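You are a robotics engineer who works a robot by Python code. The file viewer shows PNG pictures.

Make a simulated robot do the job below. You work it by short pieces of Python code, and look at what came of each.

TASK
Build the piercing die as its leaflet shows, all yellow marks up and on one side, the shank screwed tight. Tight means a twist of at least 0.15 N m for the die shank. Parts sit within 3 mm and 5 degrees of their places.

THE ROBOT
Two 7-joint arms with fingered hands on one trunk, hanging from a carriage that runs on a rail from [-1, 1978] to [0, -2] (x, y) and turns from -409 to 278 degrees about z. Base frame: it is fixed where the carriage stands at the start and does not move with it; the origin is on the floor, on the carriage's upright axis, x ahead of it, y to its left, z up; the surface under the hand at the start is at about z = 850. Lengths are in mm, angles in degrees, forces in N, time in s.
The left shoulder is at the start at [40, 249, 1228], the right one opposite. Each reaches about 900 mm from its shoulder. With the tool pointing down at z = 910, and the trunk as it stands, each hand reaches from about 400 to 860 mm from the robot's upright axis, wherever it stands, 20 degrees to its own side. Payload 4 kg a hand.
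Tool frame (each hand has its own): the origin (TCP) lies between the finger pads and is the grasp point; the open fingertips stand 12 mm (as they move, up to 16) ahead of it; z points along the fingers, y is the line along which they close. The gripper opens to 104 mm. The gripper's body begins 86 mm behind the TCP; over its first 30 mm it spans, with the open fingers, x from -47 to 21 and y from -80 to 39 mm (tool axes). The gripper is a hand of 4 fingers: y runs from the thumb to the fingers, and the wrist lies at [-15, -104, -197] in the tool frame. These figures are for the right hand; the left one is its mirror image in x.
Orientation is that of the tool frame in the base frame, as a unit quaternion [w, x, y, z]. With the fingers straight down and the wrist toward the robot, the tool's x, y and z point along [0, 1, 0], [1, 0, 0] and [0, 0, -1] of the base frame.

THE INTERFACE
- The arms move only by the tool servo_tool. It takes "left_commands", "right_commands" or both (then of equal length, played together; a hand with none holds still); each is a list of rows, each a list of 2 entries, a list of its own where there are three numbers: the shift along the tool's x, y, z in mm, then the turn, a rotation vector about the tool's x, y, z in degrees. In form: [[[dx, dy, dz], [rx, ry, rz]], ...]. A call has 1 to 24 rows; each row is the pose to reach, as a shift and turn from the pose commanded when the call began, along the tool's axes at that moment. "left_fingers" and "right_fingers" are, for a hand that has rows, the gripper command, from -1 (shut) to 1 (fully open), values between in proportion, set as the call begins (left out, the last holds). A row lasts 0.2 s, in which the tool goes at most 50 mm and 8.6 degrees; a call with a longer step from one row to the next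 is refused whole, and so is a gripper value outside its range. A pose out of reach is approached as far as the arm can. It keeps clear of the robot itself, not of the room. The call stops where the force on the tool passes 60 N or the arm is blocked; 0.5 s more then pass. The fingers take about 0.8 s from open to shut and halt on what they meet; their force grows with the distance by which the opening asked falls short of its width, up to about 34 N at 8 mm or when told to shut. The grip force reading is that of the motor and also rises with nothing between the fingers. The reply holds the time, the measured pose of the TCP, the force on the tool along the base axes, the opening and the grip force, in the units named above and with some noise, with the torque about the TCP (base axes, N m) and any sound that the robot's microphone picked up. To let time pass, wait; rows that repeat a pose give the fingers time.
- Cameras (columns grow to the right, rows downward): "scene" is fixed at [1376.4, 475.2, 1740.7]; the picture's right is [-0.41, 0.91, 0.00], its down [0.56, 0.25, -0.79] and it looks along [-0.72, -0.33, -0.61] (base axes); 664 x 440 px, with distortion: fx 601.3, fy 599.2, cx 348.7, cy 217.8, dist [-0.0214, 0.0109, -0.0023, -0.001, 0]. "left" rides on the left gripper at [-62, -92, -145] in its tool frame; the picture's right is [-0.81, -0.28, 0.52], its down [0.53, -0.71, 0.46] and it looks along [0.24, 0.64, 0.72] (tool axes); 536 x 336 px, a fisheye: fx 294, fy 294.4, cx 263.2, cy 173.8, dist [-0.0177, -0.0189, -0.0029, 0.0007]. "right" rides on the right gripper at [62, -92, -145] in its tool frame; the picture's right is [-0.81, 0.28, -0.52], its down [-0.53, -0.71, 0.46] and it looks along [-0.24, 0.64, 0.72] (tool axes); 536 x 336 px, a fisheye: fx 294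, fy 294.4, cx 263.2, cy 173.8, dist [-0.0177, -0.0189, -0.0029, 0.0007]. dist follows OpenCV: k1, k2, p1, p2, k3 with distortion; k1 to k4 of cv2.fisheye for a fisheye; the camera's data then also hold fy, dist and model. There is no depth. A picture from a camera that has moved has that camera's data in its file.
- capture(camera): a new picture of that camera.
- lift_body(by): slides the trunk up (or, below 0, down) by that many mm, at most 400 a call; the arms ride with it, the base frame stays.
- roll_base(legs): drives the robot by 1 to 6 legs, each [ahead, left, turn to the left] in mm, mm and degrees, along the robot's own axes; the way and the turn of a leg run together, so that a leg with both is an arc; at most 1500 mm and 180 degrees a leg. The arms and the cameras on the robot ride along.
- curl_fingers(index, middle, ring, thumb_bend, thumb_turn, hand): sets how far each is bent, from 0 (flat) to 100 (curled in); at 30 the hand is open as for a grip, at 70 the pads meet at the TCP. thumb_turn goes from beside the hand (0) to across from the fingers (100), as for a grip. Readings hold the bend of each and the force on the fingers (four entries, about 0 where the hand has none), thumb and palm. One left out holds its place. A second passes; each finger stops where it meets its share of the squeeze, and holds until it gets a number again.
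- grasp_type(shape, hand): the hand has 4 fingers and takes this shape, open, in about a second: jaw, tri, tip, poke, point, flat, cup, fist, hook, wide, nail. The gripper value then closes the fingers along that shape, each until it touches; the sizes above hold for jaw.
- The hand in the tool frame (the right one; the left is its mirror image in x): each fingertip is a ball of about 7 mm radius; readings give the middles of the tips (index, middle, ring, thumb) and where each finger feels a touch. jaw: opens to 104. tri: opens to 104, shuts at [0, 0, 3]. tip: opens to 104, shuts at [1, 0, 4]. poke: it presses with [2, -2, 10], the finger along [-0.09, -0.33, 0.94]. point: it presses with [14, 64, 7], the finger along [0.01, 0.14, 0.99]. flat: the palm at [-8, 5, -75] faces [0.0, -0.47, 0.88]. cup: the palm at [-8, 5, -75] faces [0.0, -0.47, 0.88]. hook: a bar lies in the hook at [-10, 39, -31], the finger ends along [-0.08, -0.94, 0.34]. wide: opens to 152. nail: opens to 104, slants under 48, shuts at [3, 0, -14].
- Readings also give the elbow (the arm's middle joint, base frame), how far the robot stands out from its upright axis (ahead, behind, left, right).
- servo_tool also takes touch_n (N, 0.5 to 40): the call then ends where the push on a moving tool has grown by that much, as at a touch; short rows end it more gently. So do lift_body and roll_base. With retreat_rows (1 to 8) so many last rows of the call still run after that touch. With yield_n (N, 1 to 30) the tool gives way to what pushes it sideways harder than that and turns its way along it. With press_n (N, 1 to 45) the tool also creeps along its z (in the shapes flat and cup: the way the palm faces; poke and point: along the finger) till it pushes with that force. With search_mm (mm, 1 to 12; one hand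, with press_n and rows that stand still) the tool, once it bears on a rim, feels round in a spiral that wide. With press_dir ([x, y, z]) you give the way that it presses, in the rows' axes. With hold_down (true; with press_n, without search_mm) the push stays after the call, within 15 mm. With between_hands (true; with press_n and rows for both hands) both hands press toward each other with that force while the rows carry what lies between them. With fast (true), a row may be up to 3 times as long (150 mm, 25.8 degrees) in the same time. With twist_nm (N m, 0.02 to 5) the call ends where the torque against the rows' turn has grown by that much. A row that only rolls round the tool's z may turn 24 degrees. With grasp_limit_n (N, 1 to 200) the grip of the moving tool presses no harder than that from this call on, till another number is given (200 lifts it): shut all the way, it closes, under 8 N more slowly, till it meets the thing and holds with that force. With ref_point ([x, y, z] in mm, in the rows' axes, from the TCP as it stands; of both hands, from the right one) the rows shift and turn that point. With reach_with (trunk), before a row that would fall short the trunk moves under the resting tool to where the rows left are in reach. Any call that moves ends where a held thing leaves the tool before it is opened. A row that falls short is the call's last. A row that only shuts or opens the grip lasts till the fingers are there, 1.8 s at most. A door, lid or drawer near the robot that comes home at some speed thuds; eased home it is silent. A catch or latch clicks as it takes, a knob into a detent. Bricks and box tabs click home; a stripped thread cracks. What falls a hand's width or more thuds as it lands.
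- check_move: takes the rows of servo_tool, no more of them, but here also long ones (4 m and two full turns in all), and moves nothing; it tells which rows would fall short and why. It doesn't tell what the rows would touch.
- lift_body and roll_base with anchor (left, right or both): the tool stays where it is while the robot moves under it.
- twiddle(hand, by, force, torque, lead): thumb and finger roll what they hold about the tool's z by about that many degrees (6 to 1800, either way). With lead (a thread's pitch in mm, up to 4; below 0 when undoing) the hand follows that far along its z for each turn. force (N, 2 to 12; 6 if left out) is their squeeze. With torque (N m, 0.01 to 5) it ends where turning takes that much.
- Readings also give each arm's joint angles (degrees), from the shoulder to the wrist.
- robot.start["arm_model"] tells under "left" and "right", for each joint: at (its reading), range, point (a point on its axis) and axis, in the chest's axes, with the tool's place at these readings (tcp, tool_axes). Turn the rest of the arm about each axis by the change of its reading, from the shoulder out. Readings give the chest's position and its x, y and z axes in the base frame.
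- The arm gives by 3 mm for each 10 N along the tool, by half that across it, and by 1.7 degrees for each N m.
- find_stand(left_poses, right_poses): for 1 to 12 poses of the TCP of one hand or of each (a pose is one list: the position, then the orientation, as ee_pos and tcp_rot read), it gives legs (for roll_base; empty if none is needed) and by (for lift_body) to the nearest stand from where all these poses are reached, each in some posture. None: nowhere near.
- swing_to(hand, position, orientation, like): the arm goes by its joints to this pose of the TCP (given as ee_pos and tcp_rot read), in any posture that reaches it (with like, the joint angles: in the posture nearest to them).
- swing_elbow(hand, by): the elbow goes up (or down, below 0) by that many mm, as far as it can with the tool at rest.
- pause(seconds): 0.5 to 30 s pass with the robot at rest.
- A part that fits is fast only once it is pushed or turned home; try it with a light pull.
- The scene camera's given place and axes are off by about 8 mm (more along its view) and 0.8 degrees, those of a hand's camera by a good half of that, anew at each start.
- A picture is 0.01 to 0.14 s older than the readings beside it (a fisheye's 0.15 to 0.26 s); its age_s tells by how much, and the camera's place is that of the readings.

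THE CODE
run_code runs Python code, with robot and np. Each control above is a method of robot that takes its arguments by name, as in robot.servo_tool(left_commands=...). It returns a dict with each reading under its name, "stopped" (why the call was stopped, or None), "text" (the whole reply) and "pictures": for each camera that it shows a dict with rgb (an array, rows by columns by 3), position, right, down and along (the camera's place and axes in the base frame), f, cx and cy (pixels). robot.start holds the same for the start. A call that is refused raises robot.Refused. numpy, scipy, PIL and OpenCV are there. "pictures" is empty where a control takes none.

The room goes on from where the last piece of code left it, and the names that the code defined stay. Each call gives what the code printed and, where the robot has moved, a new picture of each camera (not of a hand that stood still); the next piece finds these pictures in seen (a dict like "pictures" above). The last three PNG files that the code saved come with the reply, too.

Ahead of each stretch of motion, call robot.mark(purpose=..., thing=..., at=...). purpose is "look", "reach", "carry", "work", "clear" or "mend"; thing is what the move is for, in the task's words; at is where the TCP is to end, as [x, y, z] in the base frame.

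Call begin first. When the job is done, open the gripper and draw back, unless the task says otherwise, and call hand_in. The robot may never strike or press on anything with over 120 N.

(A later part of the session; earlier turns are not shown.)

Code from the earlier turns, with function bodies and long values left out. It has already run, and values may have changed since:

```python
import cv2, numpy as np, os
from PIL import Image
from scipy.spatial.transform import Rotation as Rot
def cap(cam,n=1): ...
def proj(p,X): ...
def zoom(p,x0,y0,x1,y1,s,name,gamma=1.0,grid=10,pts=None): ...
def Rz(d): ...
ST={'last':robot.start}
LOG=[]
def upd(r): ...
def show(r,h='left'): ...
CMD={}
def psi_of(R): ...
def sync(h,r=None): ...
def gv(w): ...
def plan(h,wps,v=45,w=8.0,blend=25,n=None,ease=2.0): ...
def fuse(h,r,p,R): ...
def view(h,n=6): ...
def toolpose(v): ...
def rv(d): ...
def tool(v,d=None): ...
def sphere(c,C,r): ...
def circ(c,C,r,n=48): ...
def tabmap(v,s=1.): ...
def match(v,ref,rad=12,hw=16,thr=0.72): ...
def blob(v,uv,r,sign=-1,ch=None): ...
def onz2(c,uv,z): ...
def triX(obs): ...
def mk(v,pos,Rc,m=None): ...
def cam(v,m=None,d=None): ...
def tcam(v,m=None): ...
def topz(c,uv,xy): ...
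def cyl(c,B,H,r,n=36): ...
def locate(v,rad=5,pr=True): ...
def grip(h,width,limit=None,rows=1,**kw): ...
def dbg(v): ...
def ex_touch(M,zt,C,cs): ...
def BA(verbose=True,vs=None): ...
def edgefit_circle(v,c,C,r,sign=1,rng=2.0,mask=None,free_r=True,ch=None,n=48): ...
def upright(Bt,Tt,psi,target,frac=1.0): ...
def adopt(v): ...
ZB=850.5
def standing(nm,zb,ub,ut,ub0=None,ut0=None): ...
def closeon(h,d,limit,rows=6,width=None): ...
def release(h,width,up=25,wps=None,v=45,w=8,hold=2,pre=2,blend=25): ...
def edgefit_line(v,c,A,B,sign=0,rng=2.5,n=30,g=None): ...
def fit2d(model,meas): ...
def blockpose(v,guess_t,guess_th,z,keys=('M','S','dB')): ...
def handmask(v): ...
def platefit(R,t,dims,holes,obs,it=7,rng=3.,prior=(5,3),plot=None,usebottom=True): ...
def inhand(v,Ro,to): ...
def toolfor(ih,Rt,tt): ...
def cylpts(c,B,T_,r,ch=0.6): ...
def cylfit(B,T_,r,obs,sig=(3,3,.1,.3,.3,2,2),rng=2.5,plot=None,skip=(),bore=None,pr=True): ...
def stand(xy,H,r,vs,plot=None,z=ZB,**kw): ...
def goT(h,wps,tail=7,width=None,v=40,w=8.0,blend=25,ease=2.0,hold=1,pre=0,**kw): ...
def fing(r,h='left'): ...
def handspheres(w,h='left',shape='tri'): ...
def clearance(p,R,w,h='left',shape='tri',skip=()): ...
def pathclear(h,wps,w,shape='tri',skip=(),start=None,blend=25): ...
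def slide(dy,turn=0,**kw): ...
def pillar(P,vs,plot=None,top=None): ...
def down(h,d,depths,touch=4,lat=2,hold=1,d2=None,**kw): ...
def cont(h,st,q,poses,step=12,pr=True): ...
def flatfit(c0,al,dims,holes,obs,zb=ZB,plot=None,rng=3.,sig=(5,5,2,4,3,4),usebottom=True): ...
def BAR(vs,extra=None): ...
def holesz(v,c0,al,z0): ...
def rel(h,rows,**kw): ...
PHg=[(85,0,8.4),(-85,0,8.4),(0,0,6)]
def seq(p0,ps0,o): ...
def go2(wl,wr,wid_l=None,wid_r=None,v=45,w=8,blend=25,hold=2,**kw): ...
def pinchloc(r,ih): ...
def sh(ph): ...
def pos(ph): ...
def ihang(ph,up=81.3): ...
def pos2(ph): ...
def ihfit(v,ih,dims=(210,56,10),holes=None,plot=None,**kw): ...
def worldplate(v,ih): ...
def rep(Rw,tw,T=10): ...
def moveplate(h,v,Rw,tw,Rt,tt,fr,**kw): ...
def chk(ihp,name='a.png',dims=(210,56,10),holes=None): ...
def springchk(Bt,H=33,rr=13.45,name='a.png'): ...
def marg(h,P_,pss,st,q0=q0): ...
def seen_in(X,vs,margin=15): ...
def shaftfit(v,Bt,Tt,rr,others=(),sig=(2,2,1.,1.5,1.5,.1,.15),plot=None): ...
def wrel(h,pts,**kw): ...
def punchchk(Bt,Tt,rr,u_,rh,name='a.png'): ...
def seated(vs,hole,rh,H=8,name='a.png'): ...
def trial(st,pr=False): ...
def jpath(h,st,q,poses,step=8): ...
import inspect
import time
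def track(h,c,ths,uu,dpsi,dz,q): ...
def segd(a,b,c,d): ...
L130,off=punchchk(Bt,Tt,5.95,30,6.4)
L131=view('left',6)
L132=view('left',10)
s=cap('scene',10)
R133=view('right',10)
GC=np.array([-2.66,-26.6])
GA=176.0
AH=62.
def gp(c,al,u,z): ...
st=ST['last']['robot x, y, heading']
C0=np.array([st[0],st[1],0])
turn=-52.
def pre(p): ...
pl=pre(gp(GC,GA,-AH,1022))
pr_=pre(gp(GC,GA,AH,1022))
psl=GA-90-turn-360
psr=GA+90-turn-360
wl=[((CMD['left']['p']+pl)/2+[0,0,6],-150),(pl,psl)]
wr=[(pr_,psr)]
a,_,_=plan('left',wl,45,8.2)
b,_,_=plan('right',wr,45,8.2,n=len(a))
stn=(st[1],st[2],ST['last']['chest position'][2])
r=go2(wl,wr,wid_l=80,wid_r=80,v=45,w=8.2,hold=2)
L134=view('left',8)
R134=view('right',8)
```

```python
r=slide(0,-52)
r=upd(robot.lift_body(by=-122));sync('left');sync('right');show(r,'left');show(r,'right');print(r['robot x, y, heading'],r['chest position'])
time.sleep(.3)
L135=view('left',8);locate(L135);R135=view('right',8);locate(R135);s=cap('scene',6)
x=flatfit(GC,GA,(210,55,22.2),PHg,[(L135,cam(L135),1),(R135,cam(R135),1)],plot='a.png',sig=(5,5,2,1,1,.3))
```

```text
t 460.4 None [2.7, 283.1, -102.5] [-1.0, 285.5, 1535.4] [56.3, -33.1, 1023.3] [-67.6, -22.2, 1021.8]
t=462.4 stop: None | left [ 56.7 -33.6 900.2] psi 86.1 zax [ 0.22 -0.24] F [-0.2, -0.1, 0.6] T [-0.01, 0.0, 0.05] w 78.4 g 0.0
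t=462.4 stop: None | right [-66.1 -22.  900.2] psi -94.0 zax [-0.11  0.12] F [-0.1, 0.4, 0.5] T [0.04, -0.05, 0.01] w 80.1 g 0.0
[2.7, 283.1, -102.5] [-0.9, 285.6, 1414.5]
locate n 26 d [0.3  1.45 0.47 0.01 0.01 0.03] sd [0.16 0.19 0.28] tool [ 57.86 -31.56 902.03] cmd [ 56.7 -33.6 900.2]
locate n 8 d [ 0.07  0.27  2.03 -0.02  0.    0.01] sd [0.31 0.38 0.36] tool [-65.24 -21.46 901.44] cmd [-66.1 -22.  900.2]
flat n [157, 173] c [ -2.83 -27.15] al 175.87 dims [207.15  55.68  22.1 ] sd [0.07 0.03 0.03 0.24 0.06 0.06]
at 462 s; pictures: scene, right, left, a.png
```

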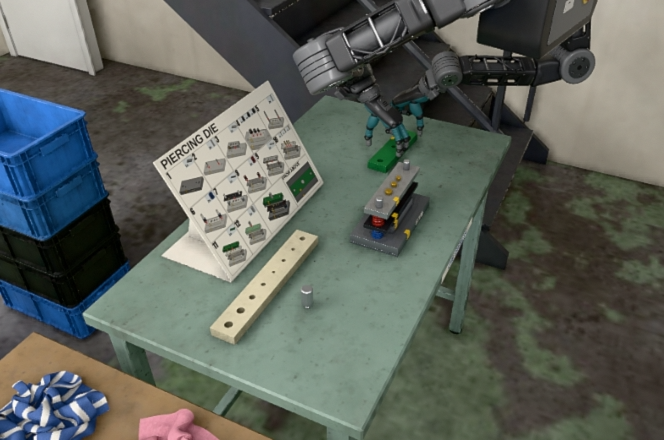

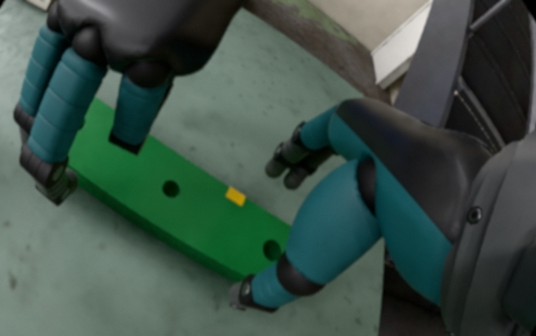

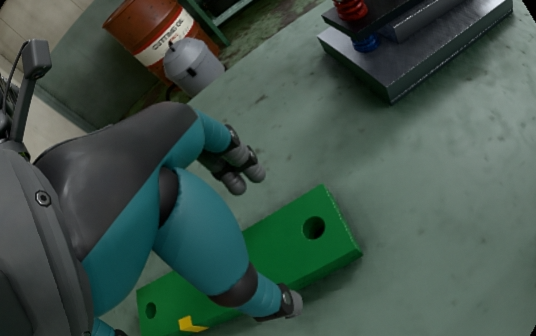

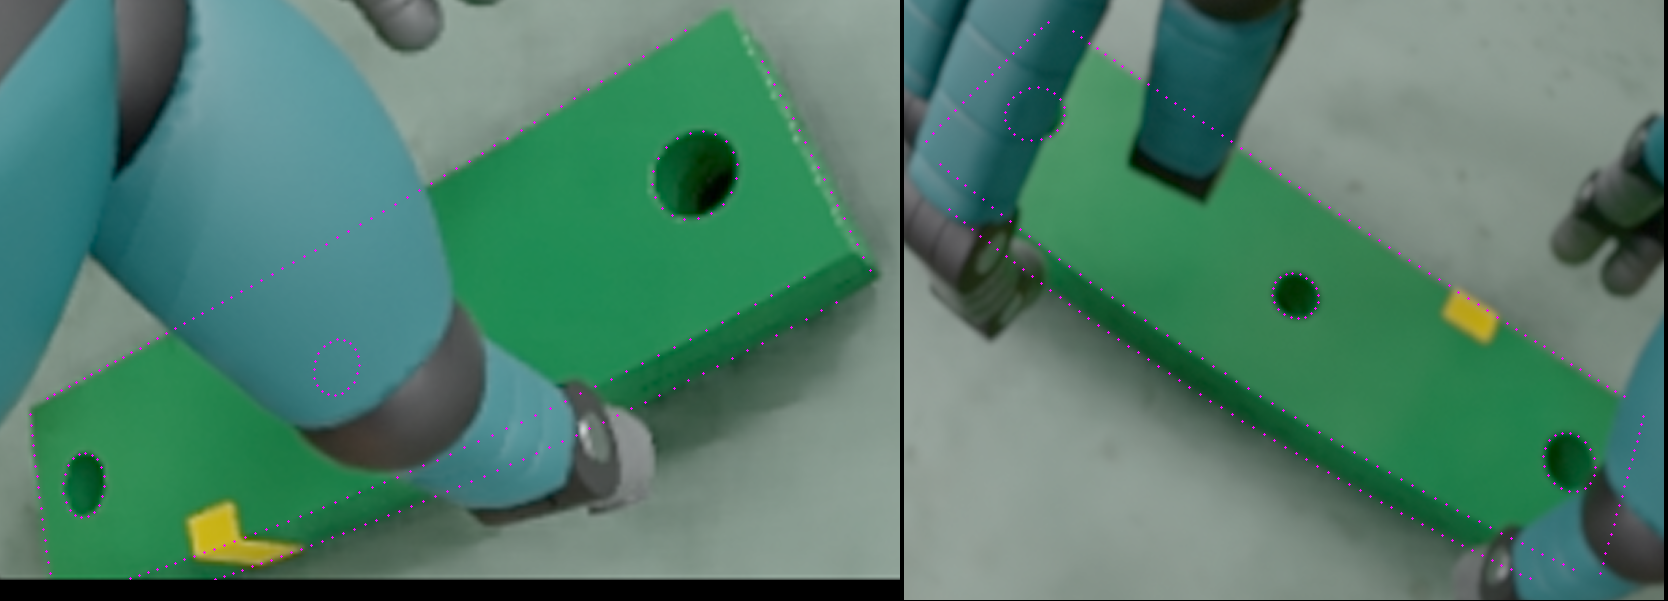

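```python
GD=(209,55.7,22.1);GC=x[:2].copy();GA=x[2]
for r in LOG:
    if 366<r['time']<376 and r['left_grasp_force']>15: print(r['time'],r['left_fingertips'],r['left_touch'],r['left_gripper_width'])
IH={}
for h,v in (('left',L135),('right',R135)):
    ih=inhand(v,Rz(GA),np.r_[GC,ZB+22.1]);print(h,'prior',ih[1])
    IH[h]=platefit(ih[0],ih[1].copy(),GD,PHg,[(v,tcam(v),1)],prior=(3,.3),usebottom=True)
    Rw,tw=worldplate(v,IH[h]);print('  world',tw,np.degrees(np.arctan2(Rw[1,0],Rw[0,0])),'hand in plate',IH[h][0].T@(-IH[h][1]))
def two(Rt,tt,ihs,fr,R0,t0):
    """rows for both hands that carry a rigid body from (R0,t0) to (Rt,tt); fr: list of shares"""
    w=np.degrees(Rot.from_matrix(Rt@R0.T).as_rotvec());out={}
    for h in ('left','right'):
        p,R=CMD[h]['p'],CMD[h]['R'];rows=[]
        for f in fr:
            f,dz=(f,0) if np.isscalar(f) else f
            pf=t0+(tt-t0)*f+rv(w*f)@(p-t0)+[0,0,dz]
            rows.append([[float(q) for q in R.T@(pf-p)],[float(q) for q in R.T@w*f]])
        out[h+'_commands']=rows
    return out
t0=np.r_[GC,872.6]
A=two(Rz(GA+79),t0,None,[(0,-35)]+[(f,-30) for f in np.linspace(0,1,14)[1:]],Rz(GA),t0)
print(robot.check_move(**A)['text'])
```

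```text
368.1 [[-9.3, 30.4, 3.5], [7.8, 31.3, 4.4], [25.2, -3.7, -65.0], [-0.7, -32.8, 3.3]] [[-8.5, 27.2, 3.7], [7.4, 26.8, 3.5], None, [0.0, -28.8, 3.4]] 43.7
373.0 [[-9.3, 30.4, 3.5], [7.8, 31.3, 4.4], [25.2, -3.7, -65.0], [-0.7, -32.8, 3.3]] [[-10.0, 26.5, 4.6], [7.8, 26.4, 4.1], None, [0.2, -28.7, 3.4]] 42.7
374.1 [[-9.3, 30.4, 3.5], [7.8, 31.3, 4.4], [25.2, -3.7, -65.0], [-0.7, -32.8, 3.3]] [[-9.4, 27.4, 4.5], [7.7, 27.3, 4.4], None, [0.3, -29.7, 3.6]] 42.7
375.9 [[-9.3, 30.4, 3.5], [7.8, 31.3, 4.4], [25.2, -3.7, -65.0], [-0.7, -32.8, 3.3]] [[-8.8, 27.4, 3.8], [8.5, 26.5, 4.3], None, [-0.1, -28.7, 2.3]] 42.7
left prior [60.98  0.44 29.14]
fit n [189] medres 0.15 t [60.84  0.57 29.34] rot [179.9    0.49  -0.46] sd [0.1  0.13 0.26 0.21 0.12 0.07]
  world [ -2.67 -27.02 872.4 ] 175.88779651769855 hand in plate [-60.69   0.19  29.65]
right prior [62.77  1.41 28.59]
fit n [154] medres 0.12 t [62.73  1.42 28.59] rot [   0.12 -179.75    0.05] sd [0.12 0.15 0.26 0.21 0.19 0.12]
  world [ -2.87 -27.15 872.6 ] 175.9751145693959 hand in plate [62.61 -1.32 28.87]
every row is in reach
left fingertips at the last pose, as now bent (base frame): [[-27.0, 52.0, 866.0], [-32.0, 35.0, 866.0], [16.0, 5.0, 926.0], [62.0, 19.0, 868.0]]
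right fingertips at the last pose, as now bent (base frame): [[27.0, -92.0, 866.0], [23.0, -108.0, 866.0], [-34.0, -110.0, 925.0], [-67.0, -75.0, 867.0]]
at 462 s; pictures: scene
```

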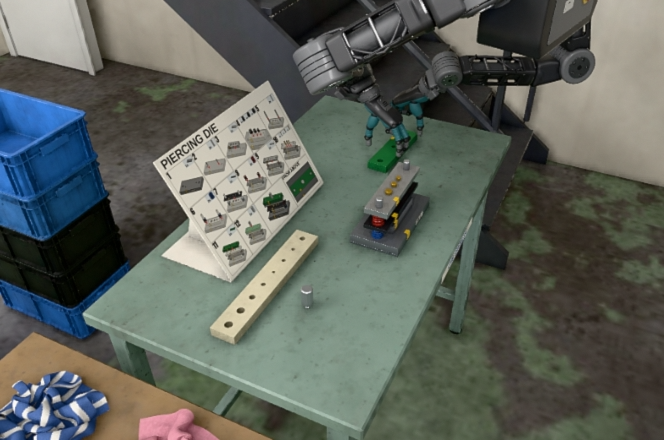

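```python
adopt(L135);adopt(R135)
def rel2(rowsL,rowsR,**kw):
    f=lambda rows:[[[float(x) for x in s],[float(x) for x in a]] for s,a in rows]
    r=upd(robot.servo_tool(left_commands=f(rowsL),right_commands=f(rowsR),**kw))
    for h,rows in (('left',rowsL),('right',rowsR)):
        if r['stopped']: sync(h,r)
        else:
            s,a=rows[-1];CMD[h]['p']=CMD[h]['p']+CMD[h]['R']@np.array(s,float);CMD[h]['R']=CMD[h]['R']@rv(np.array(a,float))
        show(r,h);print('   mean F',r.get(h+'_mean force'),'touch',r[h+'_touch'],'ff',r[h+'_finger forces'])
    return r
fr=[.2,.5,.75,.9,.97,1,1,1]
r=rel2([((0,.8*min(1,2*f),36.4*f),(0,0,0)) for f in fr],[((0,1.7*min(1,2*f),35.7*f),(0,0,0)) for f in fr],left_fingers=gv(70),right_fingers=gv(70))
L136=view('left',8);R136=view('right',8)
def ihg(h,v,ih,plot=None,**kw):
    R,t=platefit(ih[0],ih[1].copy(),GD,PHg,[(v,tcam(v),1)],prior=(3,1.),plot=plot,**kw);print('   ',h,'hand in plate',R.T@(-t));return R,t
IH['left']=ihg('left',L136,(IH['left'][0],IH['left'][1]-[0,.8,36.4]),'a.png');IH['right']=ihg('right',R136,(IH['right'][0],IH['right'][1]-[0,1.7,35.7]),'b.png')
```

```text
t=464.1 stop: None | left [ 58.7 -31.  863.7] psi 86.1 zax [ 0.11 -0.12] F [0.0, -0.8, 0.2] T [0.02, 0.0, 0.01] w 70.6 g 0.0
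Traceback (most recent call last):
  File "code230", line 12, in <module>
    r=rel2([((0,.8*min(1,2*f),36.4*f),(0,0,0)) for f in fr],[((0,1.7*min(1,2*f),35.7*f),(0,0,0)) for f in fr],left_fingers=gv(70),right_fingers=gv(70))
  File "code230", line 9, in rel2
    show(r,h);print('   mean F',r.get(h+'_mean force'),'touch',r[h+'_touch'],'ff',r[h+'_finger forces'])
                                                               ~^^^^^^^^^^^^
KeyError: 'left_touch'
at 464 s; pictures: scene, right, left
```

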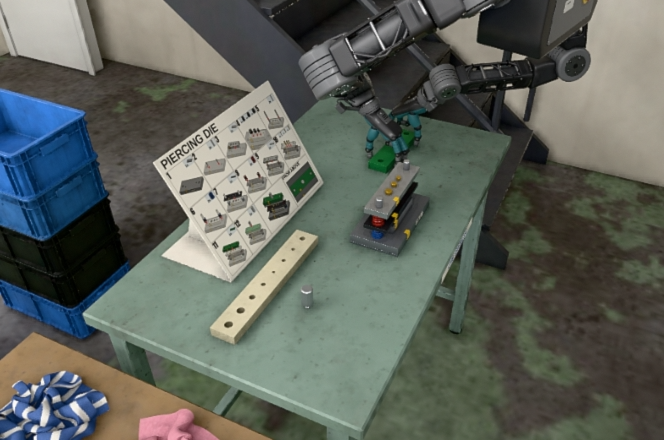

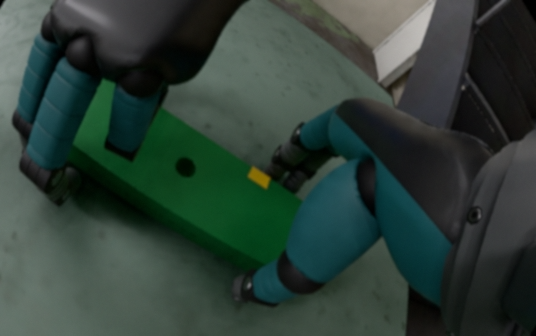

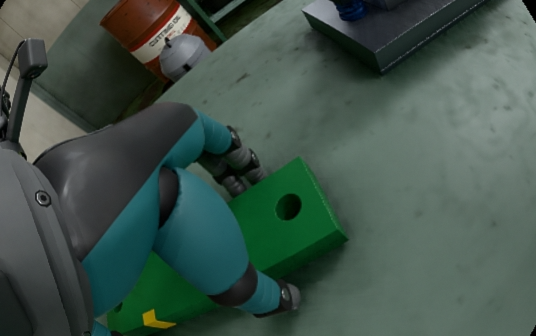

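```python
CMD['right']['p']=CMD['right']['p']+CMD['right']['R']@np.array([0,1.7,35.7])
def rel2(rowsL,rowsR,**kw):
    f=lambda rows:[[[float(x) for x in s],[float(x) for x in a]] for s,a in rows]
    r=upd(robot.servo_tool(left_commands=f(rowsL),right_commands=f(rowsR),**kw))
    for h,rows in (('left',rowsL),('right',rowsR)):
        if r['stopped']: sync(h,r)
        else:
            s,a=rows[-1];CMD[h]['p']=CMD[h]['p']+CMD[h]['R']@np.array(s,float);CMD[h]['R']=CMD[h]['R']@rv(np.array(a,float))
    show2(r);return r
def show2(r):
    for h in ('left','right'):
        show(r,h);print('   mean F',r.get(h+'_mean force'),'touch',r.get(h+'_touch'),'ff',r[h+'_finger forces'])
show2(ST['last'])
L136=view('left',8);R136=view('right',8)
def ihg(h,v,ih,plot=None,**kw):
    R,t=platefit(ih[0],ih[1].copy(),GD,PHg,[(v,tcam(v),1)],prior=(3,1.),plot=plot,**kw);print('   ',h,'hand in plate',R.T@(-t));return R,t
IH['left']=ihg('left',L136,(IH['left'][0],IH['left'][1]-[0,.8,36.4]),'a.png');IH['right']=ihg('right',R136,(IH['right'][0],IH['right'][1]-[0,1.7,35.7]),'b.png')
```

```text
t=464.1 stop: None | left [ 58.7 -31.  863.7] psi 86.1 zax [ 0.11 -0.12] F [0.0, -0.8, 0.2] T [0.02, 0.0, 0.01] w 70.6 g 0.0
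   mean F [0.1, -0.49, -0.05] touch None ff [0.0, 0.0, 0.1, 0.0, 0.1, 0.0]
t=464.1 stop: None | right [-65.9 -23.5 865.1] psi -94.0 zax [-0.11  0.12] F [0.8, -0.1, 0.0] T [0.04, -0.02, 0.03] w 72.2 g 0.1
   mean F [0.11, 0.46, 0.06] touch None ff [0.0, 0.0, 0.1, 0.0, 0.0, 0.0]
fit n [125] medres 0.13 t [61.39  1.08 -8.03] rot [179.33  -0.45  -0.84] sd [0.11 0.17 0.28 0.31 0.17 0.11]
    left hand in plate [-61.46   1.48  -7.44]
fit n [77] medres 0.11 t [62.25 -1.34 -6.93] rot [ -0.14 179.41   0.87] sd [0.19 1.03 1.64 0.97 0.64 0.48]
    right hand in plate [62.17  1.51 -7.56]
at 464 s; pictures: a.png, b.png
```

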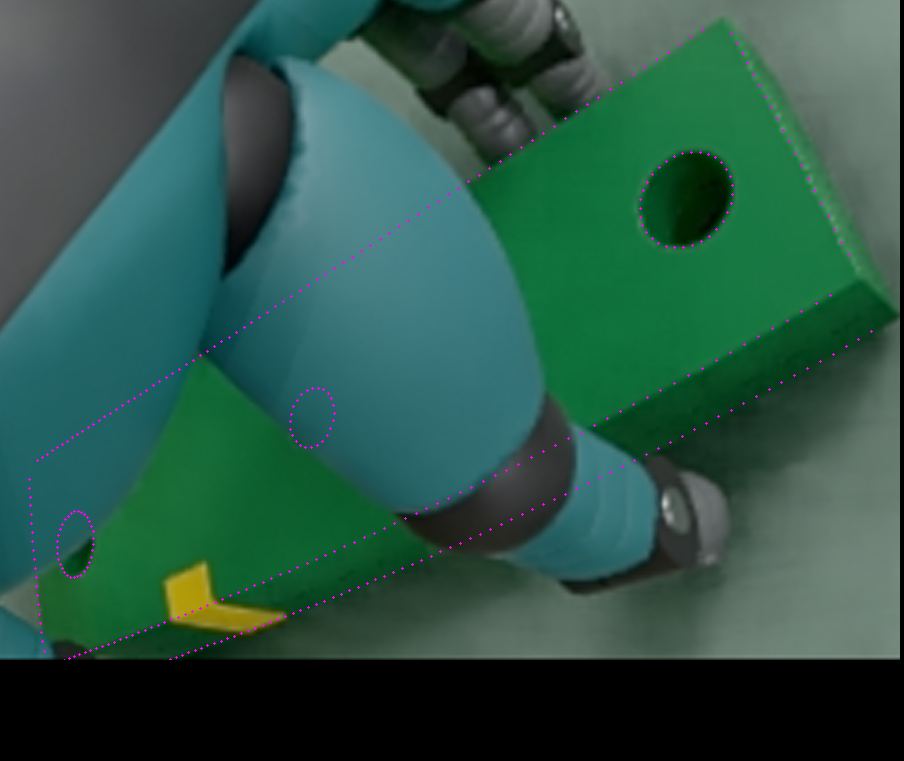

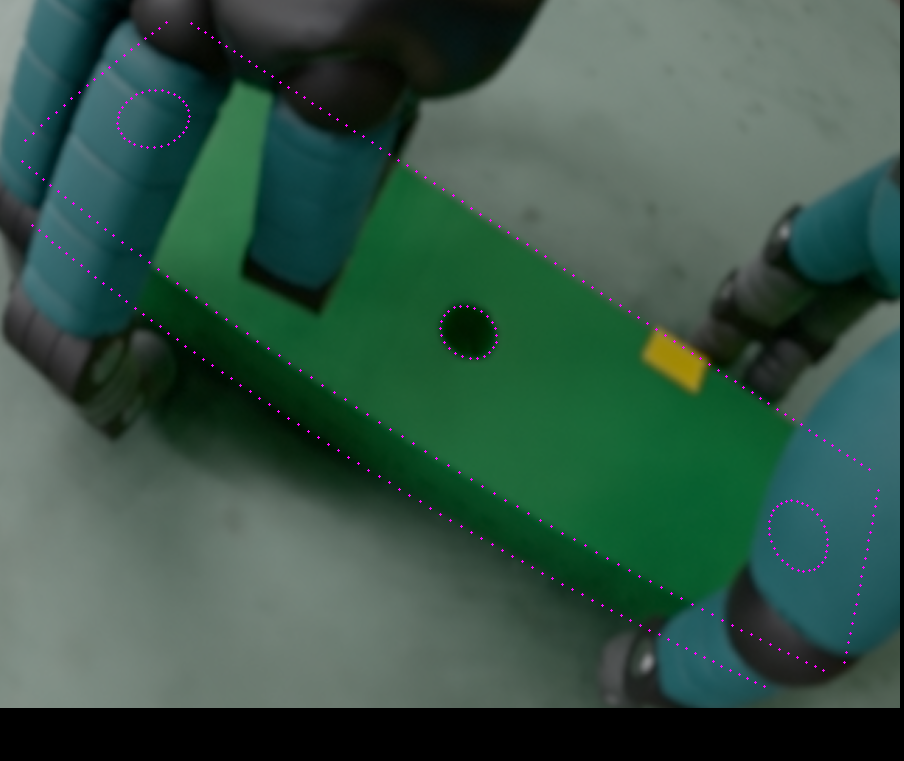

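```python
Z=((0,0,0),(0,0,0))
r=rel2([((0,.8,0),(0,0,0))]*4,[Z]*4,left_fingers=-1.,right_fingers=-1.,grasp_limit_n=12)
r=rel2([Z]*3,[Z]*3,left_fingers=-1.,right_fingers=-1.,grasp_limit_n=26)
print(r['left_fingertips'],r['right_fingertips'])
L137=view('left',8);R137=view('right',8)
IH['left']=ihg('left',L137,IH['left']);IH['right']=ihg('right',R137,IH['right'])
```

```text
t=466.6 stop: None | left [ 58.9 -30.9 863.7] psi 86.1 zax [ 0.11 -0.12] F [-0.2, -0.1, -0.2] T [0.02, 0.0, -0.04] w 49.8 g 12.2
   mean F [0.27, 0.19, 0.31] touch [[-9.3, 28.5, 3.8], [8.8, 27.8, 4.1], None, [0.1, -27.4, 3.0]] ff [5.9, 6.0, 0.0, 0.0, 11.6, 0.1]
t=466.6 stop: None | right [-65.9 -23.8 864.9] psi -94.0 zax [-0.11  0.  ] F [0.3, 0.0, -0.7] T [-0.03, 0.02, -0.01] w 49.8 g 11.8
   mean F [-0.06, -0.59, -0.13] touch [[7.9, 27.7, 4.0], [-8.3, 27.0, 3.4], None, [-0.1, -29.0, 2.5]] ff [5.8, 6.4, 0.0, 0.0, 11.6, 0.0]
t=467.4 stop: None | left [ 59.1 -30.9 863.7] psi 86.1 zax [ 0.22 -0.24] F [0.1, -0.6, 0.0] T [-0.05, -0.02, -0.04] w 45.2 g 26.4
   mean F [0.0, 0.26, -0.2] touch [[-7.6, 27.7, 4.5], [9.5, 27.9, 4.0], None, [-0.2, -28.0, 2.7]] ff [12.9, 12.7, 0.0, 0.0, 26.0, 0.0]
t=467.4 stop: None | right [-65.8 -23.7 864.9] psi -94.0 zax [-0.11  0.12] F [-0.1, -0.7, 0.5] T [-0.05, 0.03, 0.03] w 44.9 g 26.1
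   mean F [-0.12, -0.48, -0.13] touch [[8.7, 27.1, 3.6], [-9.7, 26.8, 4.5], None, [0.1, -29.1, 2.9]] ff [13.3, 13.1, 0.1, 0.0, 26.1, 0.0]
[[-7.7, 32.5, 3.6], [9.3, 31.6, 3.4], [24.9, -3.6, -66.1], [0.2, -32.7, 2.9]] [[7.9, 31.3, 4.2], [-8.8, 31.4, 3.9], [-25.2, -3.9, -65.7], [0.0, -32.8, 2.8]]
fit n [123] medres 0.19 t [61.33  0.24 -7.72] rot [179.49  -0.    -0.87] sd [0.14 0.18 0.32 0.34 0.19 0.12]
    left hand in plate [-61.4    0.31  -7.12]
fit n [74] medres 0.11 t [62.43 -1.93 -7.99] rot [ -1.12 178.99   1.28] sd [0.17 0.9  1.42 0.83 0.65 0.49]
    right hand in plate [62.26  2.83 -9.04]
at 467 s; pictures: scene, right, left
```

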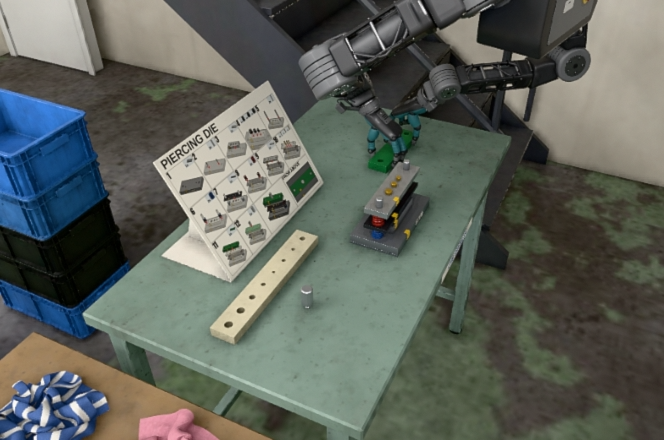

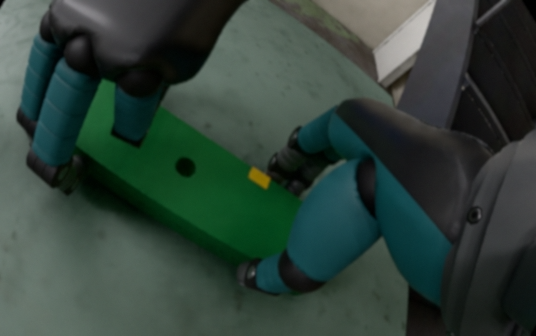

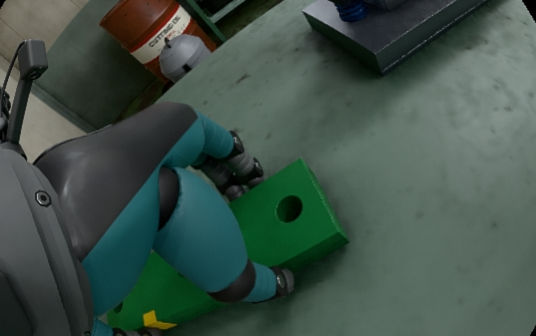

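```python
robot.mark(purpose='carry',thing='green top plate',at=[238.5,88,1008])
CT={'left':np.array([61.3,0.,-7.5]),'right':np.array([62.4,-1.,-7.5])}
def carry2(steps,corr=None,**kw):
    """steps: list of (world shift of the plate centre, yaw in degrees); corr: extra world shift of the left hand against the right, shared"""
    out=[];n=len(steps)
    for h,sg in (('left',.5),('right',-.5)):
        R=CMD[h]['R'];c=CT[h];rows=[]
        for i,(d,a) in enumerate(steps):
            w=R.T@np.array([0,0,a]);e=np.zeros(3) if corr is None else sg*np.array(corr)*min(1,(i+1)/max(1,min(4,n-2)))
            rows.append((R.T@(np.array(d,float)+e)+c-rv(w)@c,w))
        out.append(rows)
    f=lambda rows:[[[float(x) for x in s],[float(x) for x in a]] for s,a in rows]
    t=robot.check_move(left_commands=f(out[0]),right_commands=f(out[1]))['text']
    if 'every row is in reach' not in t: print('CHECK',t);return None
    return rel2(*out,**kw)
r=carry2([((0,0,z),0) for z in (2,5,8,11,12.5,12.5,12.5,12.5)])
L138=view('left',8);R138=view('right',8)
IH['left']=ihg('left',L138,IH['left'])
```

```text
t=469.1 stop: None | left [ 58.3 -30.6 877.7] psi 86.1 zax [ 0.11 -0.23] F [-2.3, -0.2, -3.0] T [-0.01, 0.02, -0.03] w 44.8 g 26.1
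   mean F [-2.09, 0.06, -3.6] touch [[-8.5, 28.0, 4.1], [9.5, 27.2, 3.4], None, [0.1, -28.4, 3.0]] ff [12.8, 12.7, 0.1, 0.1, 25.5, 0.0]
t=469.1 stop: None | right [-65.8 -22.3 876.6] psi -94.0 zax [-0.11  0.12] F [1.8, 0.3, -2.4] T [-0.01, 0.02, 0.04] w 44.2 g 25.8
   mean F [3.01, -0.12, -3.19] touch [[8.4, 27.2, 4.1], [-9.1, 26.8, 4.1], None, [-0.4, -27.9, 2.8]] ff [13.2, 12.7, 0.0, 0.0, 26.1, 0.0]
fit n [129] medres 0.19 t [61.78  0.31 -6.96] rot [179.27   0.12  -0.17] sd [0.11 0.16 0.28 0.29 0.17 0.11]
    left hand in plate [-61.8    0.31  -6.84]
at 469 s; pictures: scene, right, left
```

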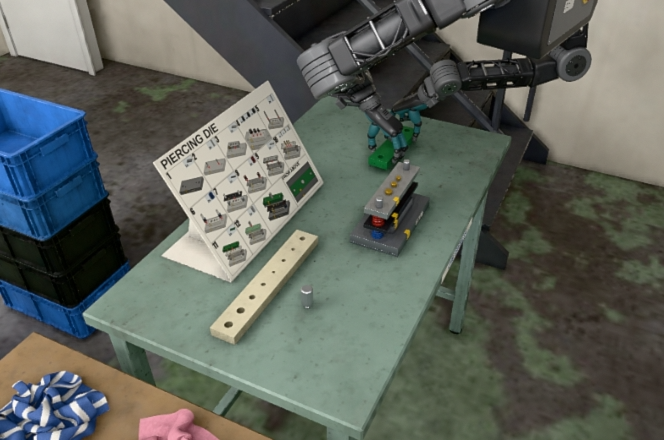

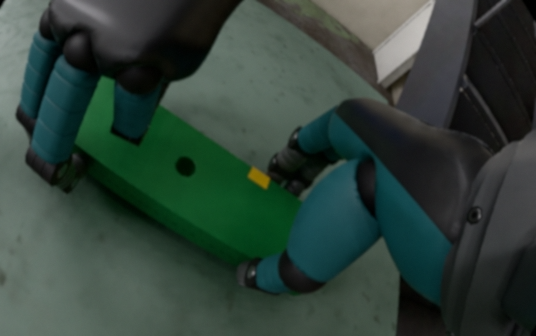

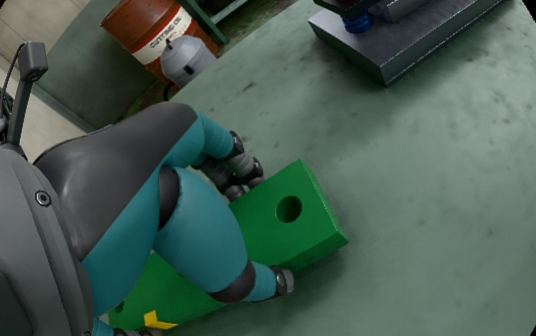

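```python
n=17;k=np.arange(n)+.5;vv=np.minimum(1,np.minimum(k,n-k)/2.5);ff=np.cumsum(vv)/vv.sum()
r=carry2([((0,0,4*f),78.5*f) for f in list(ff)+[1,1,1]])
print(r['left_joint angles'],r['right_joint angles'],r['left_elbow'],r['right_elbow'],r['stands out'],r['chest position'])
L139=view('left',8);R139=view('right',8);locate(L139);locate(R139)
IH['left']=ihg('left',L139,IH['left'],'a.png');Rw,tw=worldplate(L139,IH['left']);print(tw,np.degrees(np.arctan2(Rw[1,0],Rw[0,0])),np.degrees(Rw[:2,2]))
```

```text
t=473.4 stop: None | left [ 12.2  33.5 881. ] psi 164.3 zax [0.27 0.21] F [-0.3, 0.6, -3.5] T [0.01, -0.02, -0.12] w 44.1 g 26.1
   mean F [-0.49, 0.68, -3.71] touch [[-9.1, 27.3, 3.6], [9.1, 28.3, 3.3], None, [0.1, -28.6, 3.6]] ff [13.0, 13.2, 0.0, 0.1, 25.3, 0.1]
t=473.4 stop: None | right [-19.5 -87.5 880.7] psi -15.7 zax [-0.27 -0.21] F [0.4, 0.4, -3.4] T [0.01, 0.01, -0.01] w 44.2 g 26.1
   mean F [0.47, -0.67, -3.43] touch [[7.4, 26.9, 3.7], [-9.0, 26.6, 3.9], None, [0.1, -29.1, 2.2]] ff [13.6, 13.1, 0.1, 0.0, 25.8, 0.1]
[32.4, 50.3, -88.4, 115.9, 54.5, -36.4, -29.2] [29.9, 22.0, -71.0, 91.2, 53.8, -49.7, -31.7] [430.4, 18.4, 1221.4] [-377.5, 163.4, 1148.1] [431.0, 94.0, 544.0, 418.0] [-0.9, 285.8, 1414.1]
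locate n 9 d [-0.01  0.19 -0.23 -0.    0.    0.  ] sd [0.23 0.23 0.8 ] tool [ 13.26  33.67 880.29] cmd [ 13.13  33.19 882.12]
few matches 3
fit n [147] medres 0.15 t [61.02  0.48 -7.71] rot [-179.41   -0.99    0.17] sd [0.14 0.16 0.31 0.27 0.17 0.12]
    left hand in plate [-61.04  -0.28  -7.6 ]
[ -3.54 -25.05 887.53] -106.14020331366338 [-0.76 -0.14]
at 473 s; pictures: scene, right, left, a.png
```

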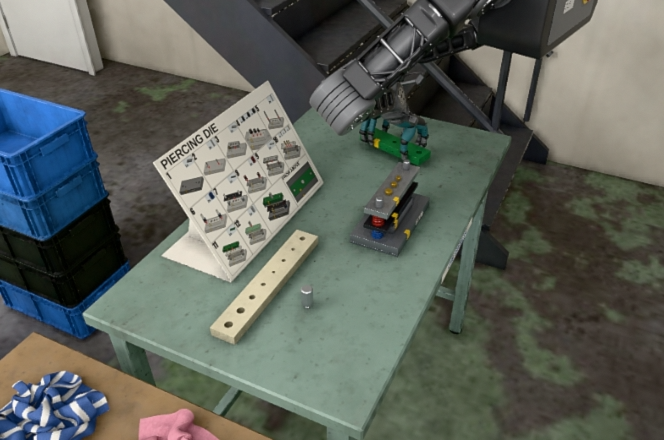

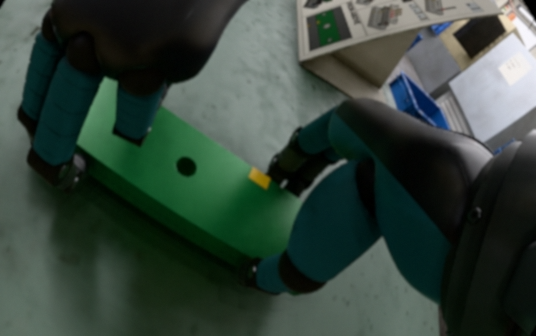

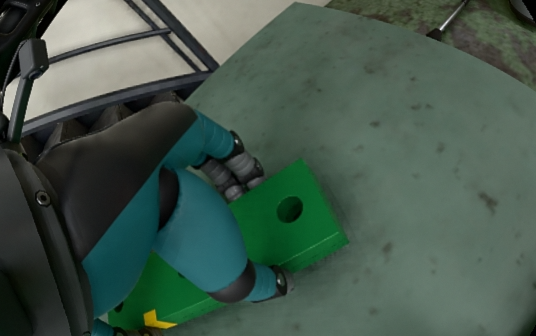

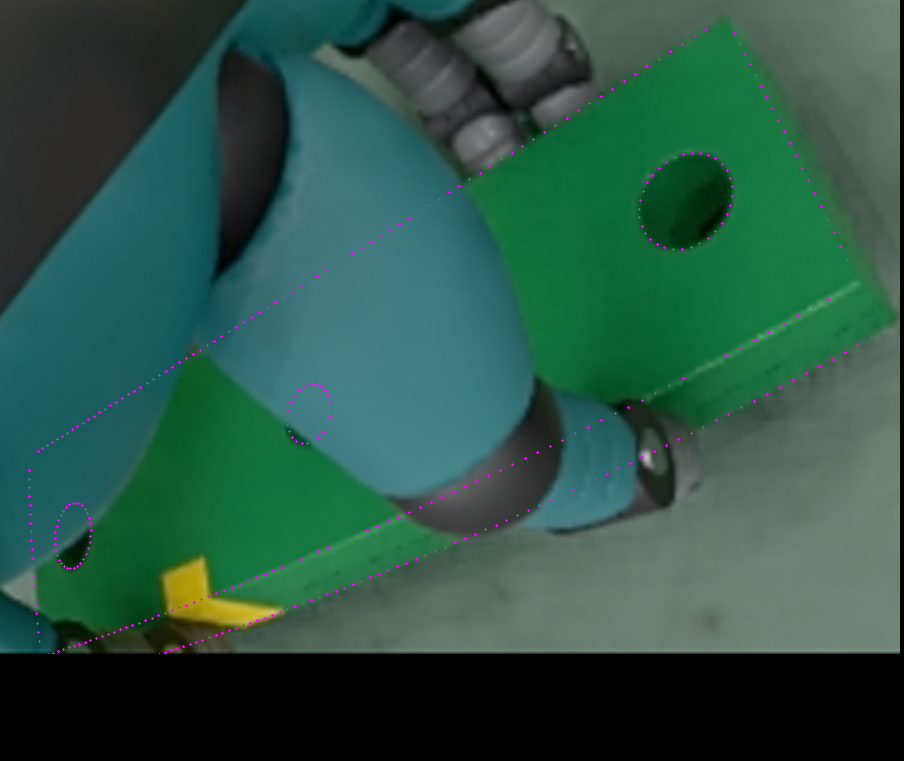

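```python
r=upd(robot.lift_body(by=132));show2(r)
hd=np.radians(-102.55+105.7);dy=-277.5
r=upd(robot.roll_base(legs=[[0,0,105.7],[float(dy*np.sin(hd)),float(dy*np.cos(hd)),0]]));sync('left');sync('right');show2(r)
print(r['robot x, y, heading'],r['chest position'],r['right_elbow'])
time.sleep(.4)
L140=view('left',10);R140=view('right',10);locate(L140);locate(R140)
IH['left']=ihg('left',L140,IH['left'],'a.png');Rw,tw=worldplate(L140,IH['left']);print(tw,np.degrees(np.arctan2(Rw[1,0],Rw[0,0])),np.degrees(Rw[:2,2]))
```

```text
t=475.6 stop: None | left [  12.4   32.3 1010.3] psi 164.3 zax [0.27 0.21] F [-0.7, 0.9, -2.8] T [0.0, 0.02, -0.07] w 44.1 g 25.8
   mean F None touch [[-9.1, 27.6, 3.9], [9.1, 28.0, 4.3], None, [0.3, -28.1, 3.1]] ff [13.2, 13.2, 0.1, 0.0, 25.2, 0.0]
t=475.6 stop: None | right [ -20.5  -87.4 1011.6] psi -15.4 zax [-0.11 -0.23] F [1.2, -0.1, -3.2] T [0.01, -0.03, -0.07] w 44.2 g 25.3
   mean F None touch [[7.9, 27.2, 4.3], [-9.1, 27.1, 4.4], None, [-0.2, -29.5, 2.1]] ff [13.8, 13.2, 0.0, 0.0, 25.8, 0.0]
t=482.2 stop: None | left [ 240.1   89.5 1012. ] psi -89.4 zax [-0.34  0.11] F [1.3, -1.0, -3.5] T [0.0, -0.01, -0.06] w 44.2 g 25.6
   mean F None touch [[-8.6, 28.5, 3.5], [8.8, 28.6, 3.8], None, [-0.3, -28.0, 2.1]] ff [13.1, 12.4, 0.0, 0.1, 24.3, 0.0]
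t=482.2 stop: None | right [ 362.5   90.7 1012.8] psi 90.6 zax [ 0.34 -0.11] F [-0.6, 1.6, -3.6] T [0.0, -0.01, -0.02] w 44.2 g 26.2
   mean F None touch [[9.3, 27.2, 3.3], [-9.5, 27.1, 4.9], None, [0.0, -28.4, 3.6]] ff [13.4, 13.1, 0.0, 0.0, 25.7, 0.0]
[-3.5, 5.5, 3.3] [0.2, 8.3, 1545.3] [224.4, -322.8, 1281.4]
locate n 57 d [-0.43  1.76 -0.46  0.06  0.1  -0.01] sd [0.19 0.24 0.34] tool [ 239.46   91.01 1012.46] cmd [ 240.1   89.5 1012. ]
locate n 7 d [-0.07  1.34  0.56  0.02  0.    0.  ] sd [0.33 0.32 0.48] tool [ 362.59   92.32 1013.33] cmd [ 362.5   90.7 1012.8]
fit n [162] medres 0.16 t [61.01  0.17 -7.87] rot [-179.82   -0.9     0.1 ] sd [0.11 0.1  0.19 0.17 0.1  0.07]
    left hand in plate [-61.02  -0.47  -7.8 ]
[ 300.53   91.42 1019.83] -0.018146754594551073 [ 0.4  -0.27]
at 482 s; pictures: scene, right, left, a.png
```

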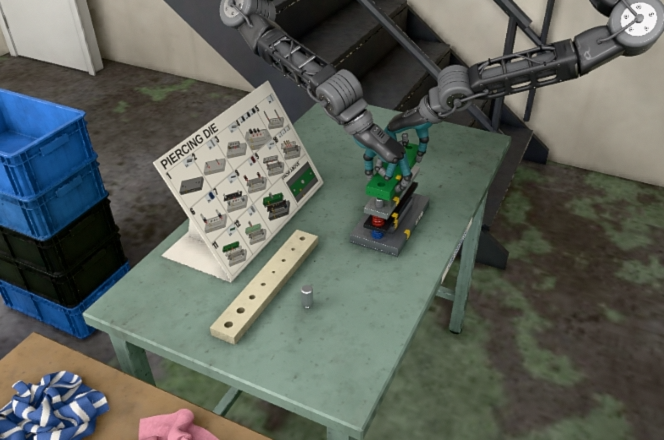

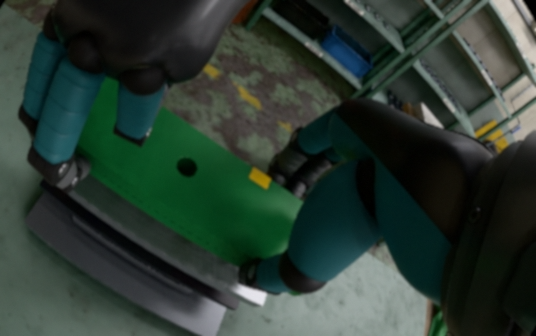

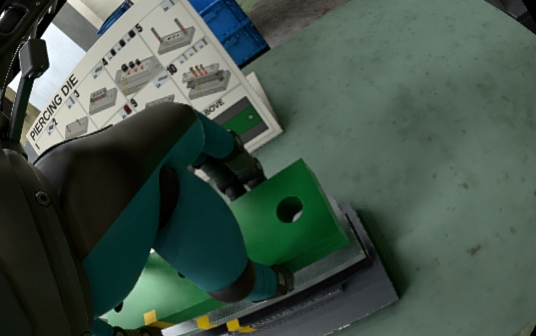

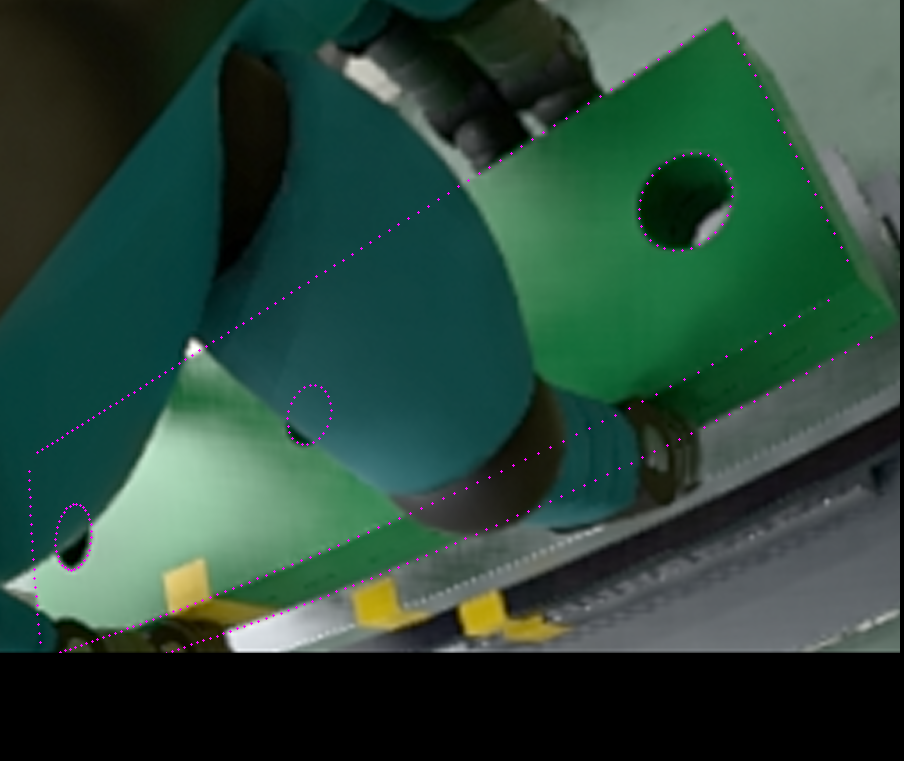

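```python
adopt(L140);adopt(R140)
d=np.array([300.5-300.53,88.1-91.42,-13.6])
r=carry2([(d*[min(1,1.5*f),min(1,1.5*f),f],0) for f in (.25,.6,.85,1,1,1,1)])
def gcheck(name='a.png'):
    vL=view('left',10);vR=view('right',10);locate(vL);locate(vR);s=cap('scene',10)
    IH['left']=ihg('left',vL,IH['left']);Rw,tw=worldplate(vL,IH['left']);print('green',tw,'yaw %.2f'%np.degrees(np.arctan2(Rw[1,0],Rw[0,0])),np.degrees(Rw[:2,2]))
    def box(R,t,D):
        P=[]
        for z in (0,-D[2]):
            for sg in (1,-1):
                P+= [[u,sg*D[1]/2,z] for u in np.linspace(-D[0]/2,D[0]/2,60)]+[[sg*D[0]/2,w,z] for w in np.linspace(-D[1]/2,D[1]/2,16)]
        return np.array(P)@R.T+t
    W=np.vstack([box(Rw,tw,GD),box(np.eye(3),np.array([300.3,87.6,958.5]),(210,56,14))]);ims=[]
    for v,b in ((vL,(200,140,400,336)),(vR,(60,140,300,336)),(s,(355,150,425,225))):
        c=cam(v);pts=np.vstack([proj(c,W),circ(c,tw+Rw@[85,0,0],8.4),circ(c,tw+Rw@[-85,0,0],8.4),circ(c,[385.3,87.9,980.3],8),circ(c,[215.5,88.3,980.3],8)])
        ims.append(zoom(v,*b,641/(b[3]-b[1]),None,gamma=.6,pts=pts,grid=0)[:640])
    Image.fromarray(np.hstack(ims)).save(name);return vL,vR,s,Rw,tw
L141,R141,s,Rw,tw=gcheck()
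```

```text
t=484.3 stop: None | left [238.5  87.1 998. ] psi -89.5 zax [-0.34  0.11] F [0.7, -1.7, -2.9] T [-0.01, 0.02, -0.11] w 44.1 g 25.5
   mean F [0.91, -1.24, -3.42] touch [[-9.1, 28.4, 4.0], [8.2, 28.3, 3.8], None, [0.5, -28.2, 3.6]] ff [13.1, 12.7, 0.0, 0.0, 24.2, 0.0]
t=484.3 stop: None | right [363.   87.2 998.1] psi 90.6 zax [0.34 0.  ] F [0.2, 1.5, -3.8] T [0.0, 0.02, -0.07] w 44.2 g 26.0
   mean F [-0.5, 1.0, -3.19] touch [[7.7, 26.8, 4.8], [-9.1, 26.4, 3.4], None, [-0.3, -29.1, 2.6]] ff [14.0, 13.0, 0.1, 0.1, 25.2, 0.0]
locate n 52 d [ 1.22 -0.53  0.56 -0.02  0.04  0.03] sd [0.19 0.24 0.34] tool [239.61  86.1  998.93] cmd [239.43  87.69 998.86]
locate n 4 d [-0.67 -0.44  0.34 -0.01  0.01 -0.  ] sd [0.41 0.37 0.94] tool [362.19  86.95 998.53] cmd [362.56  89.   999.73]
fit n [148] medres 0.21 t [61.36  0.36 -7.52] rot [-179.59   -0.95   -0.29] sd [0.13 0.14 0.24 0.22 0.13 0.09]
    left hand in plate [-61.34  -0.35  -7.72]
green [ 301.03   86.28 1005.91] yaw -0.10 [ 0.69 -0.48]
at 484 s; pictures: scene, right, left
```

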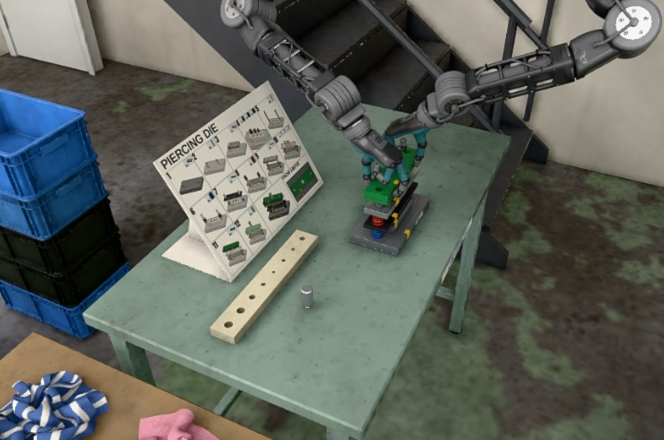

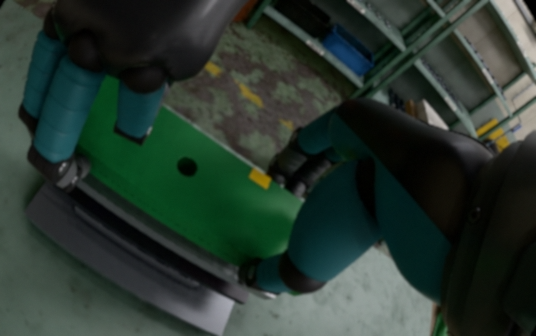

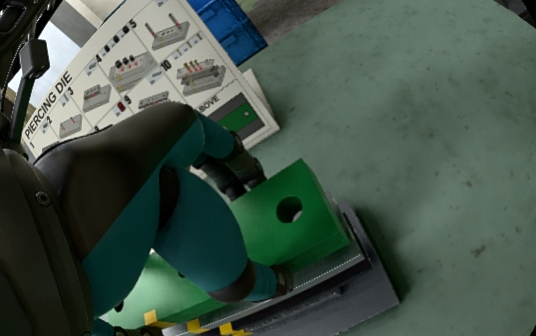

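```python
L142,R142,s,Rw,tw=gcheck('g1.png')
import os;print(os.getcwd(),os.path.exists('g1.png'),Image.open('g1.png').size)
```

```text
locate n 55 d [ 1.2  -0.54  0.53 -0.02  0.04  0.04] sd [0.18 0.23 0.34] tool [239.59  86.09 998.9 ] cmd [239.43  87.69 998.86]
few matches 2
fit n [143] medres 0.17 t [61.43  0.38 -7.48] rot [-179.54   -0.92   -0.27] sd [0.14 0.15 0.25 0.22 0.13 0.09]
    left hand in plate [-61.4   -0.31  -7.66]
green [ 301.08   86.24 1005.84] yaw -0.08 [ 0.68 -0.54]
/workdir/runs/start0 True (2036, 640)
at 484 s; pictures: none, as the robot has not moved
```

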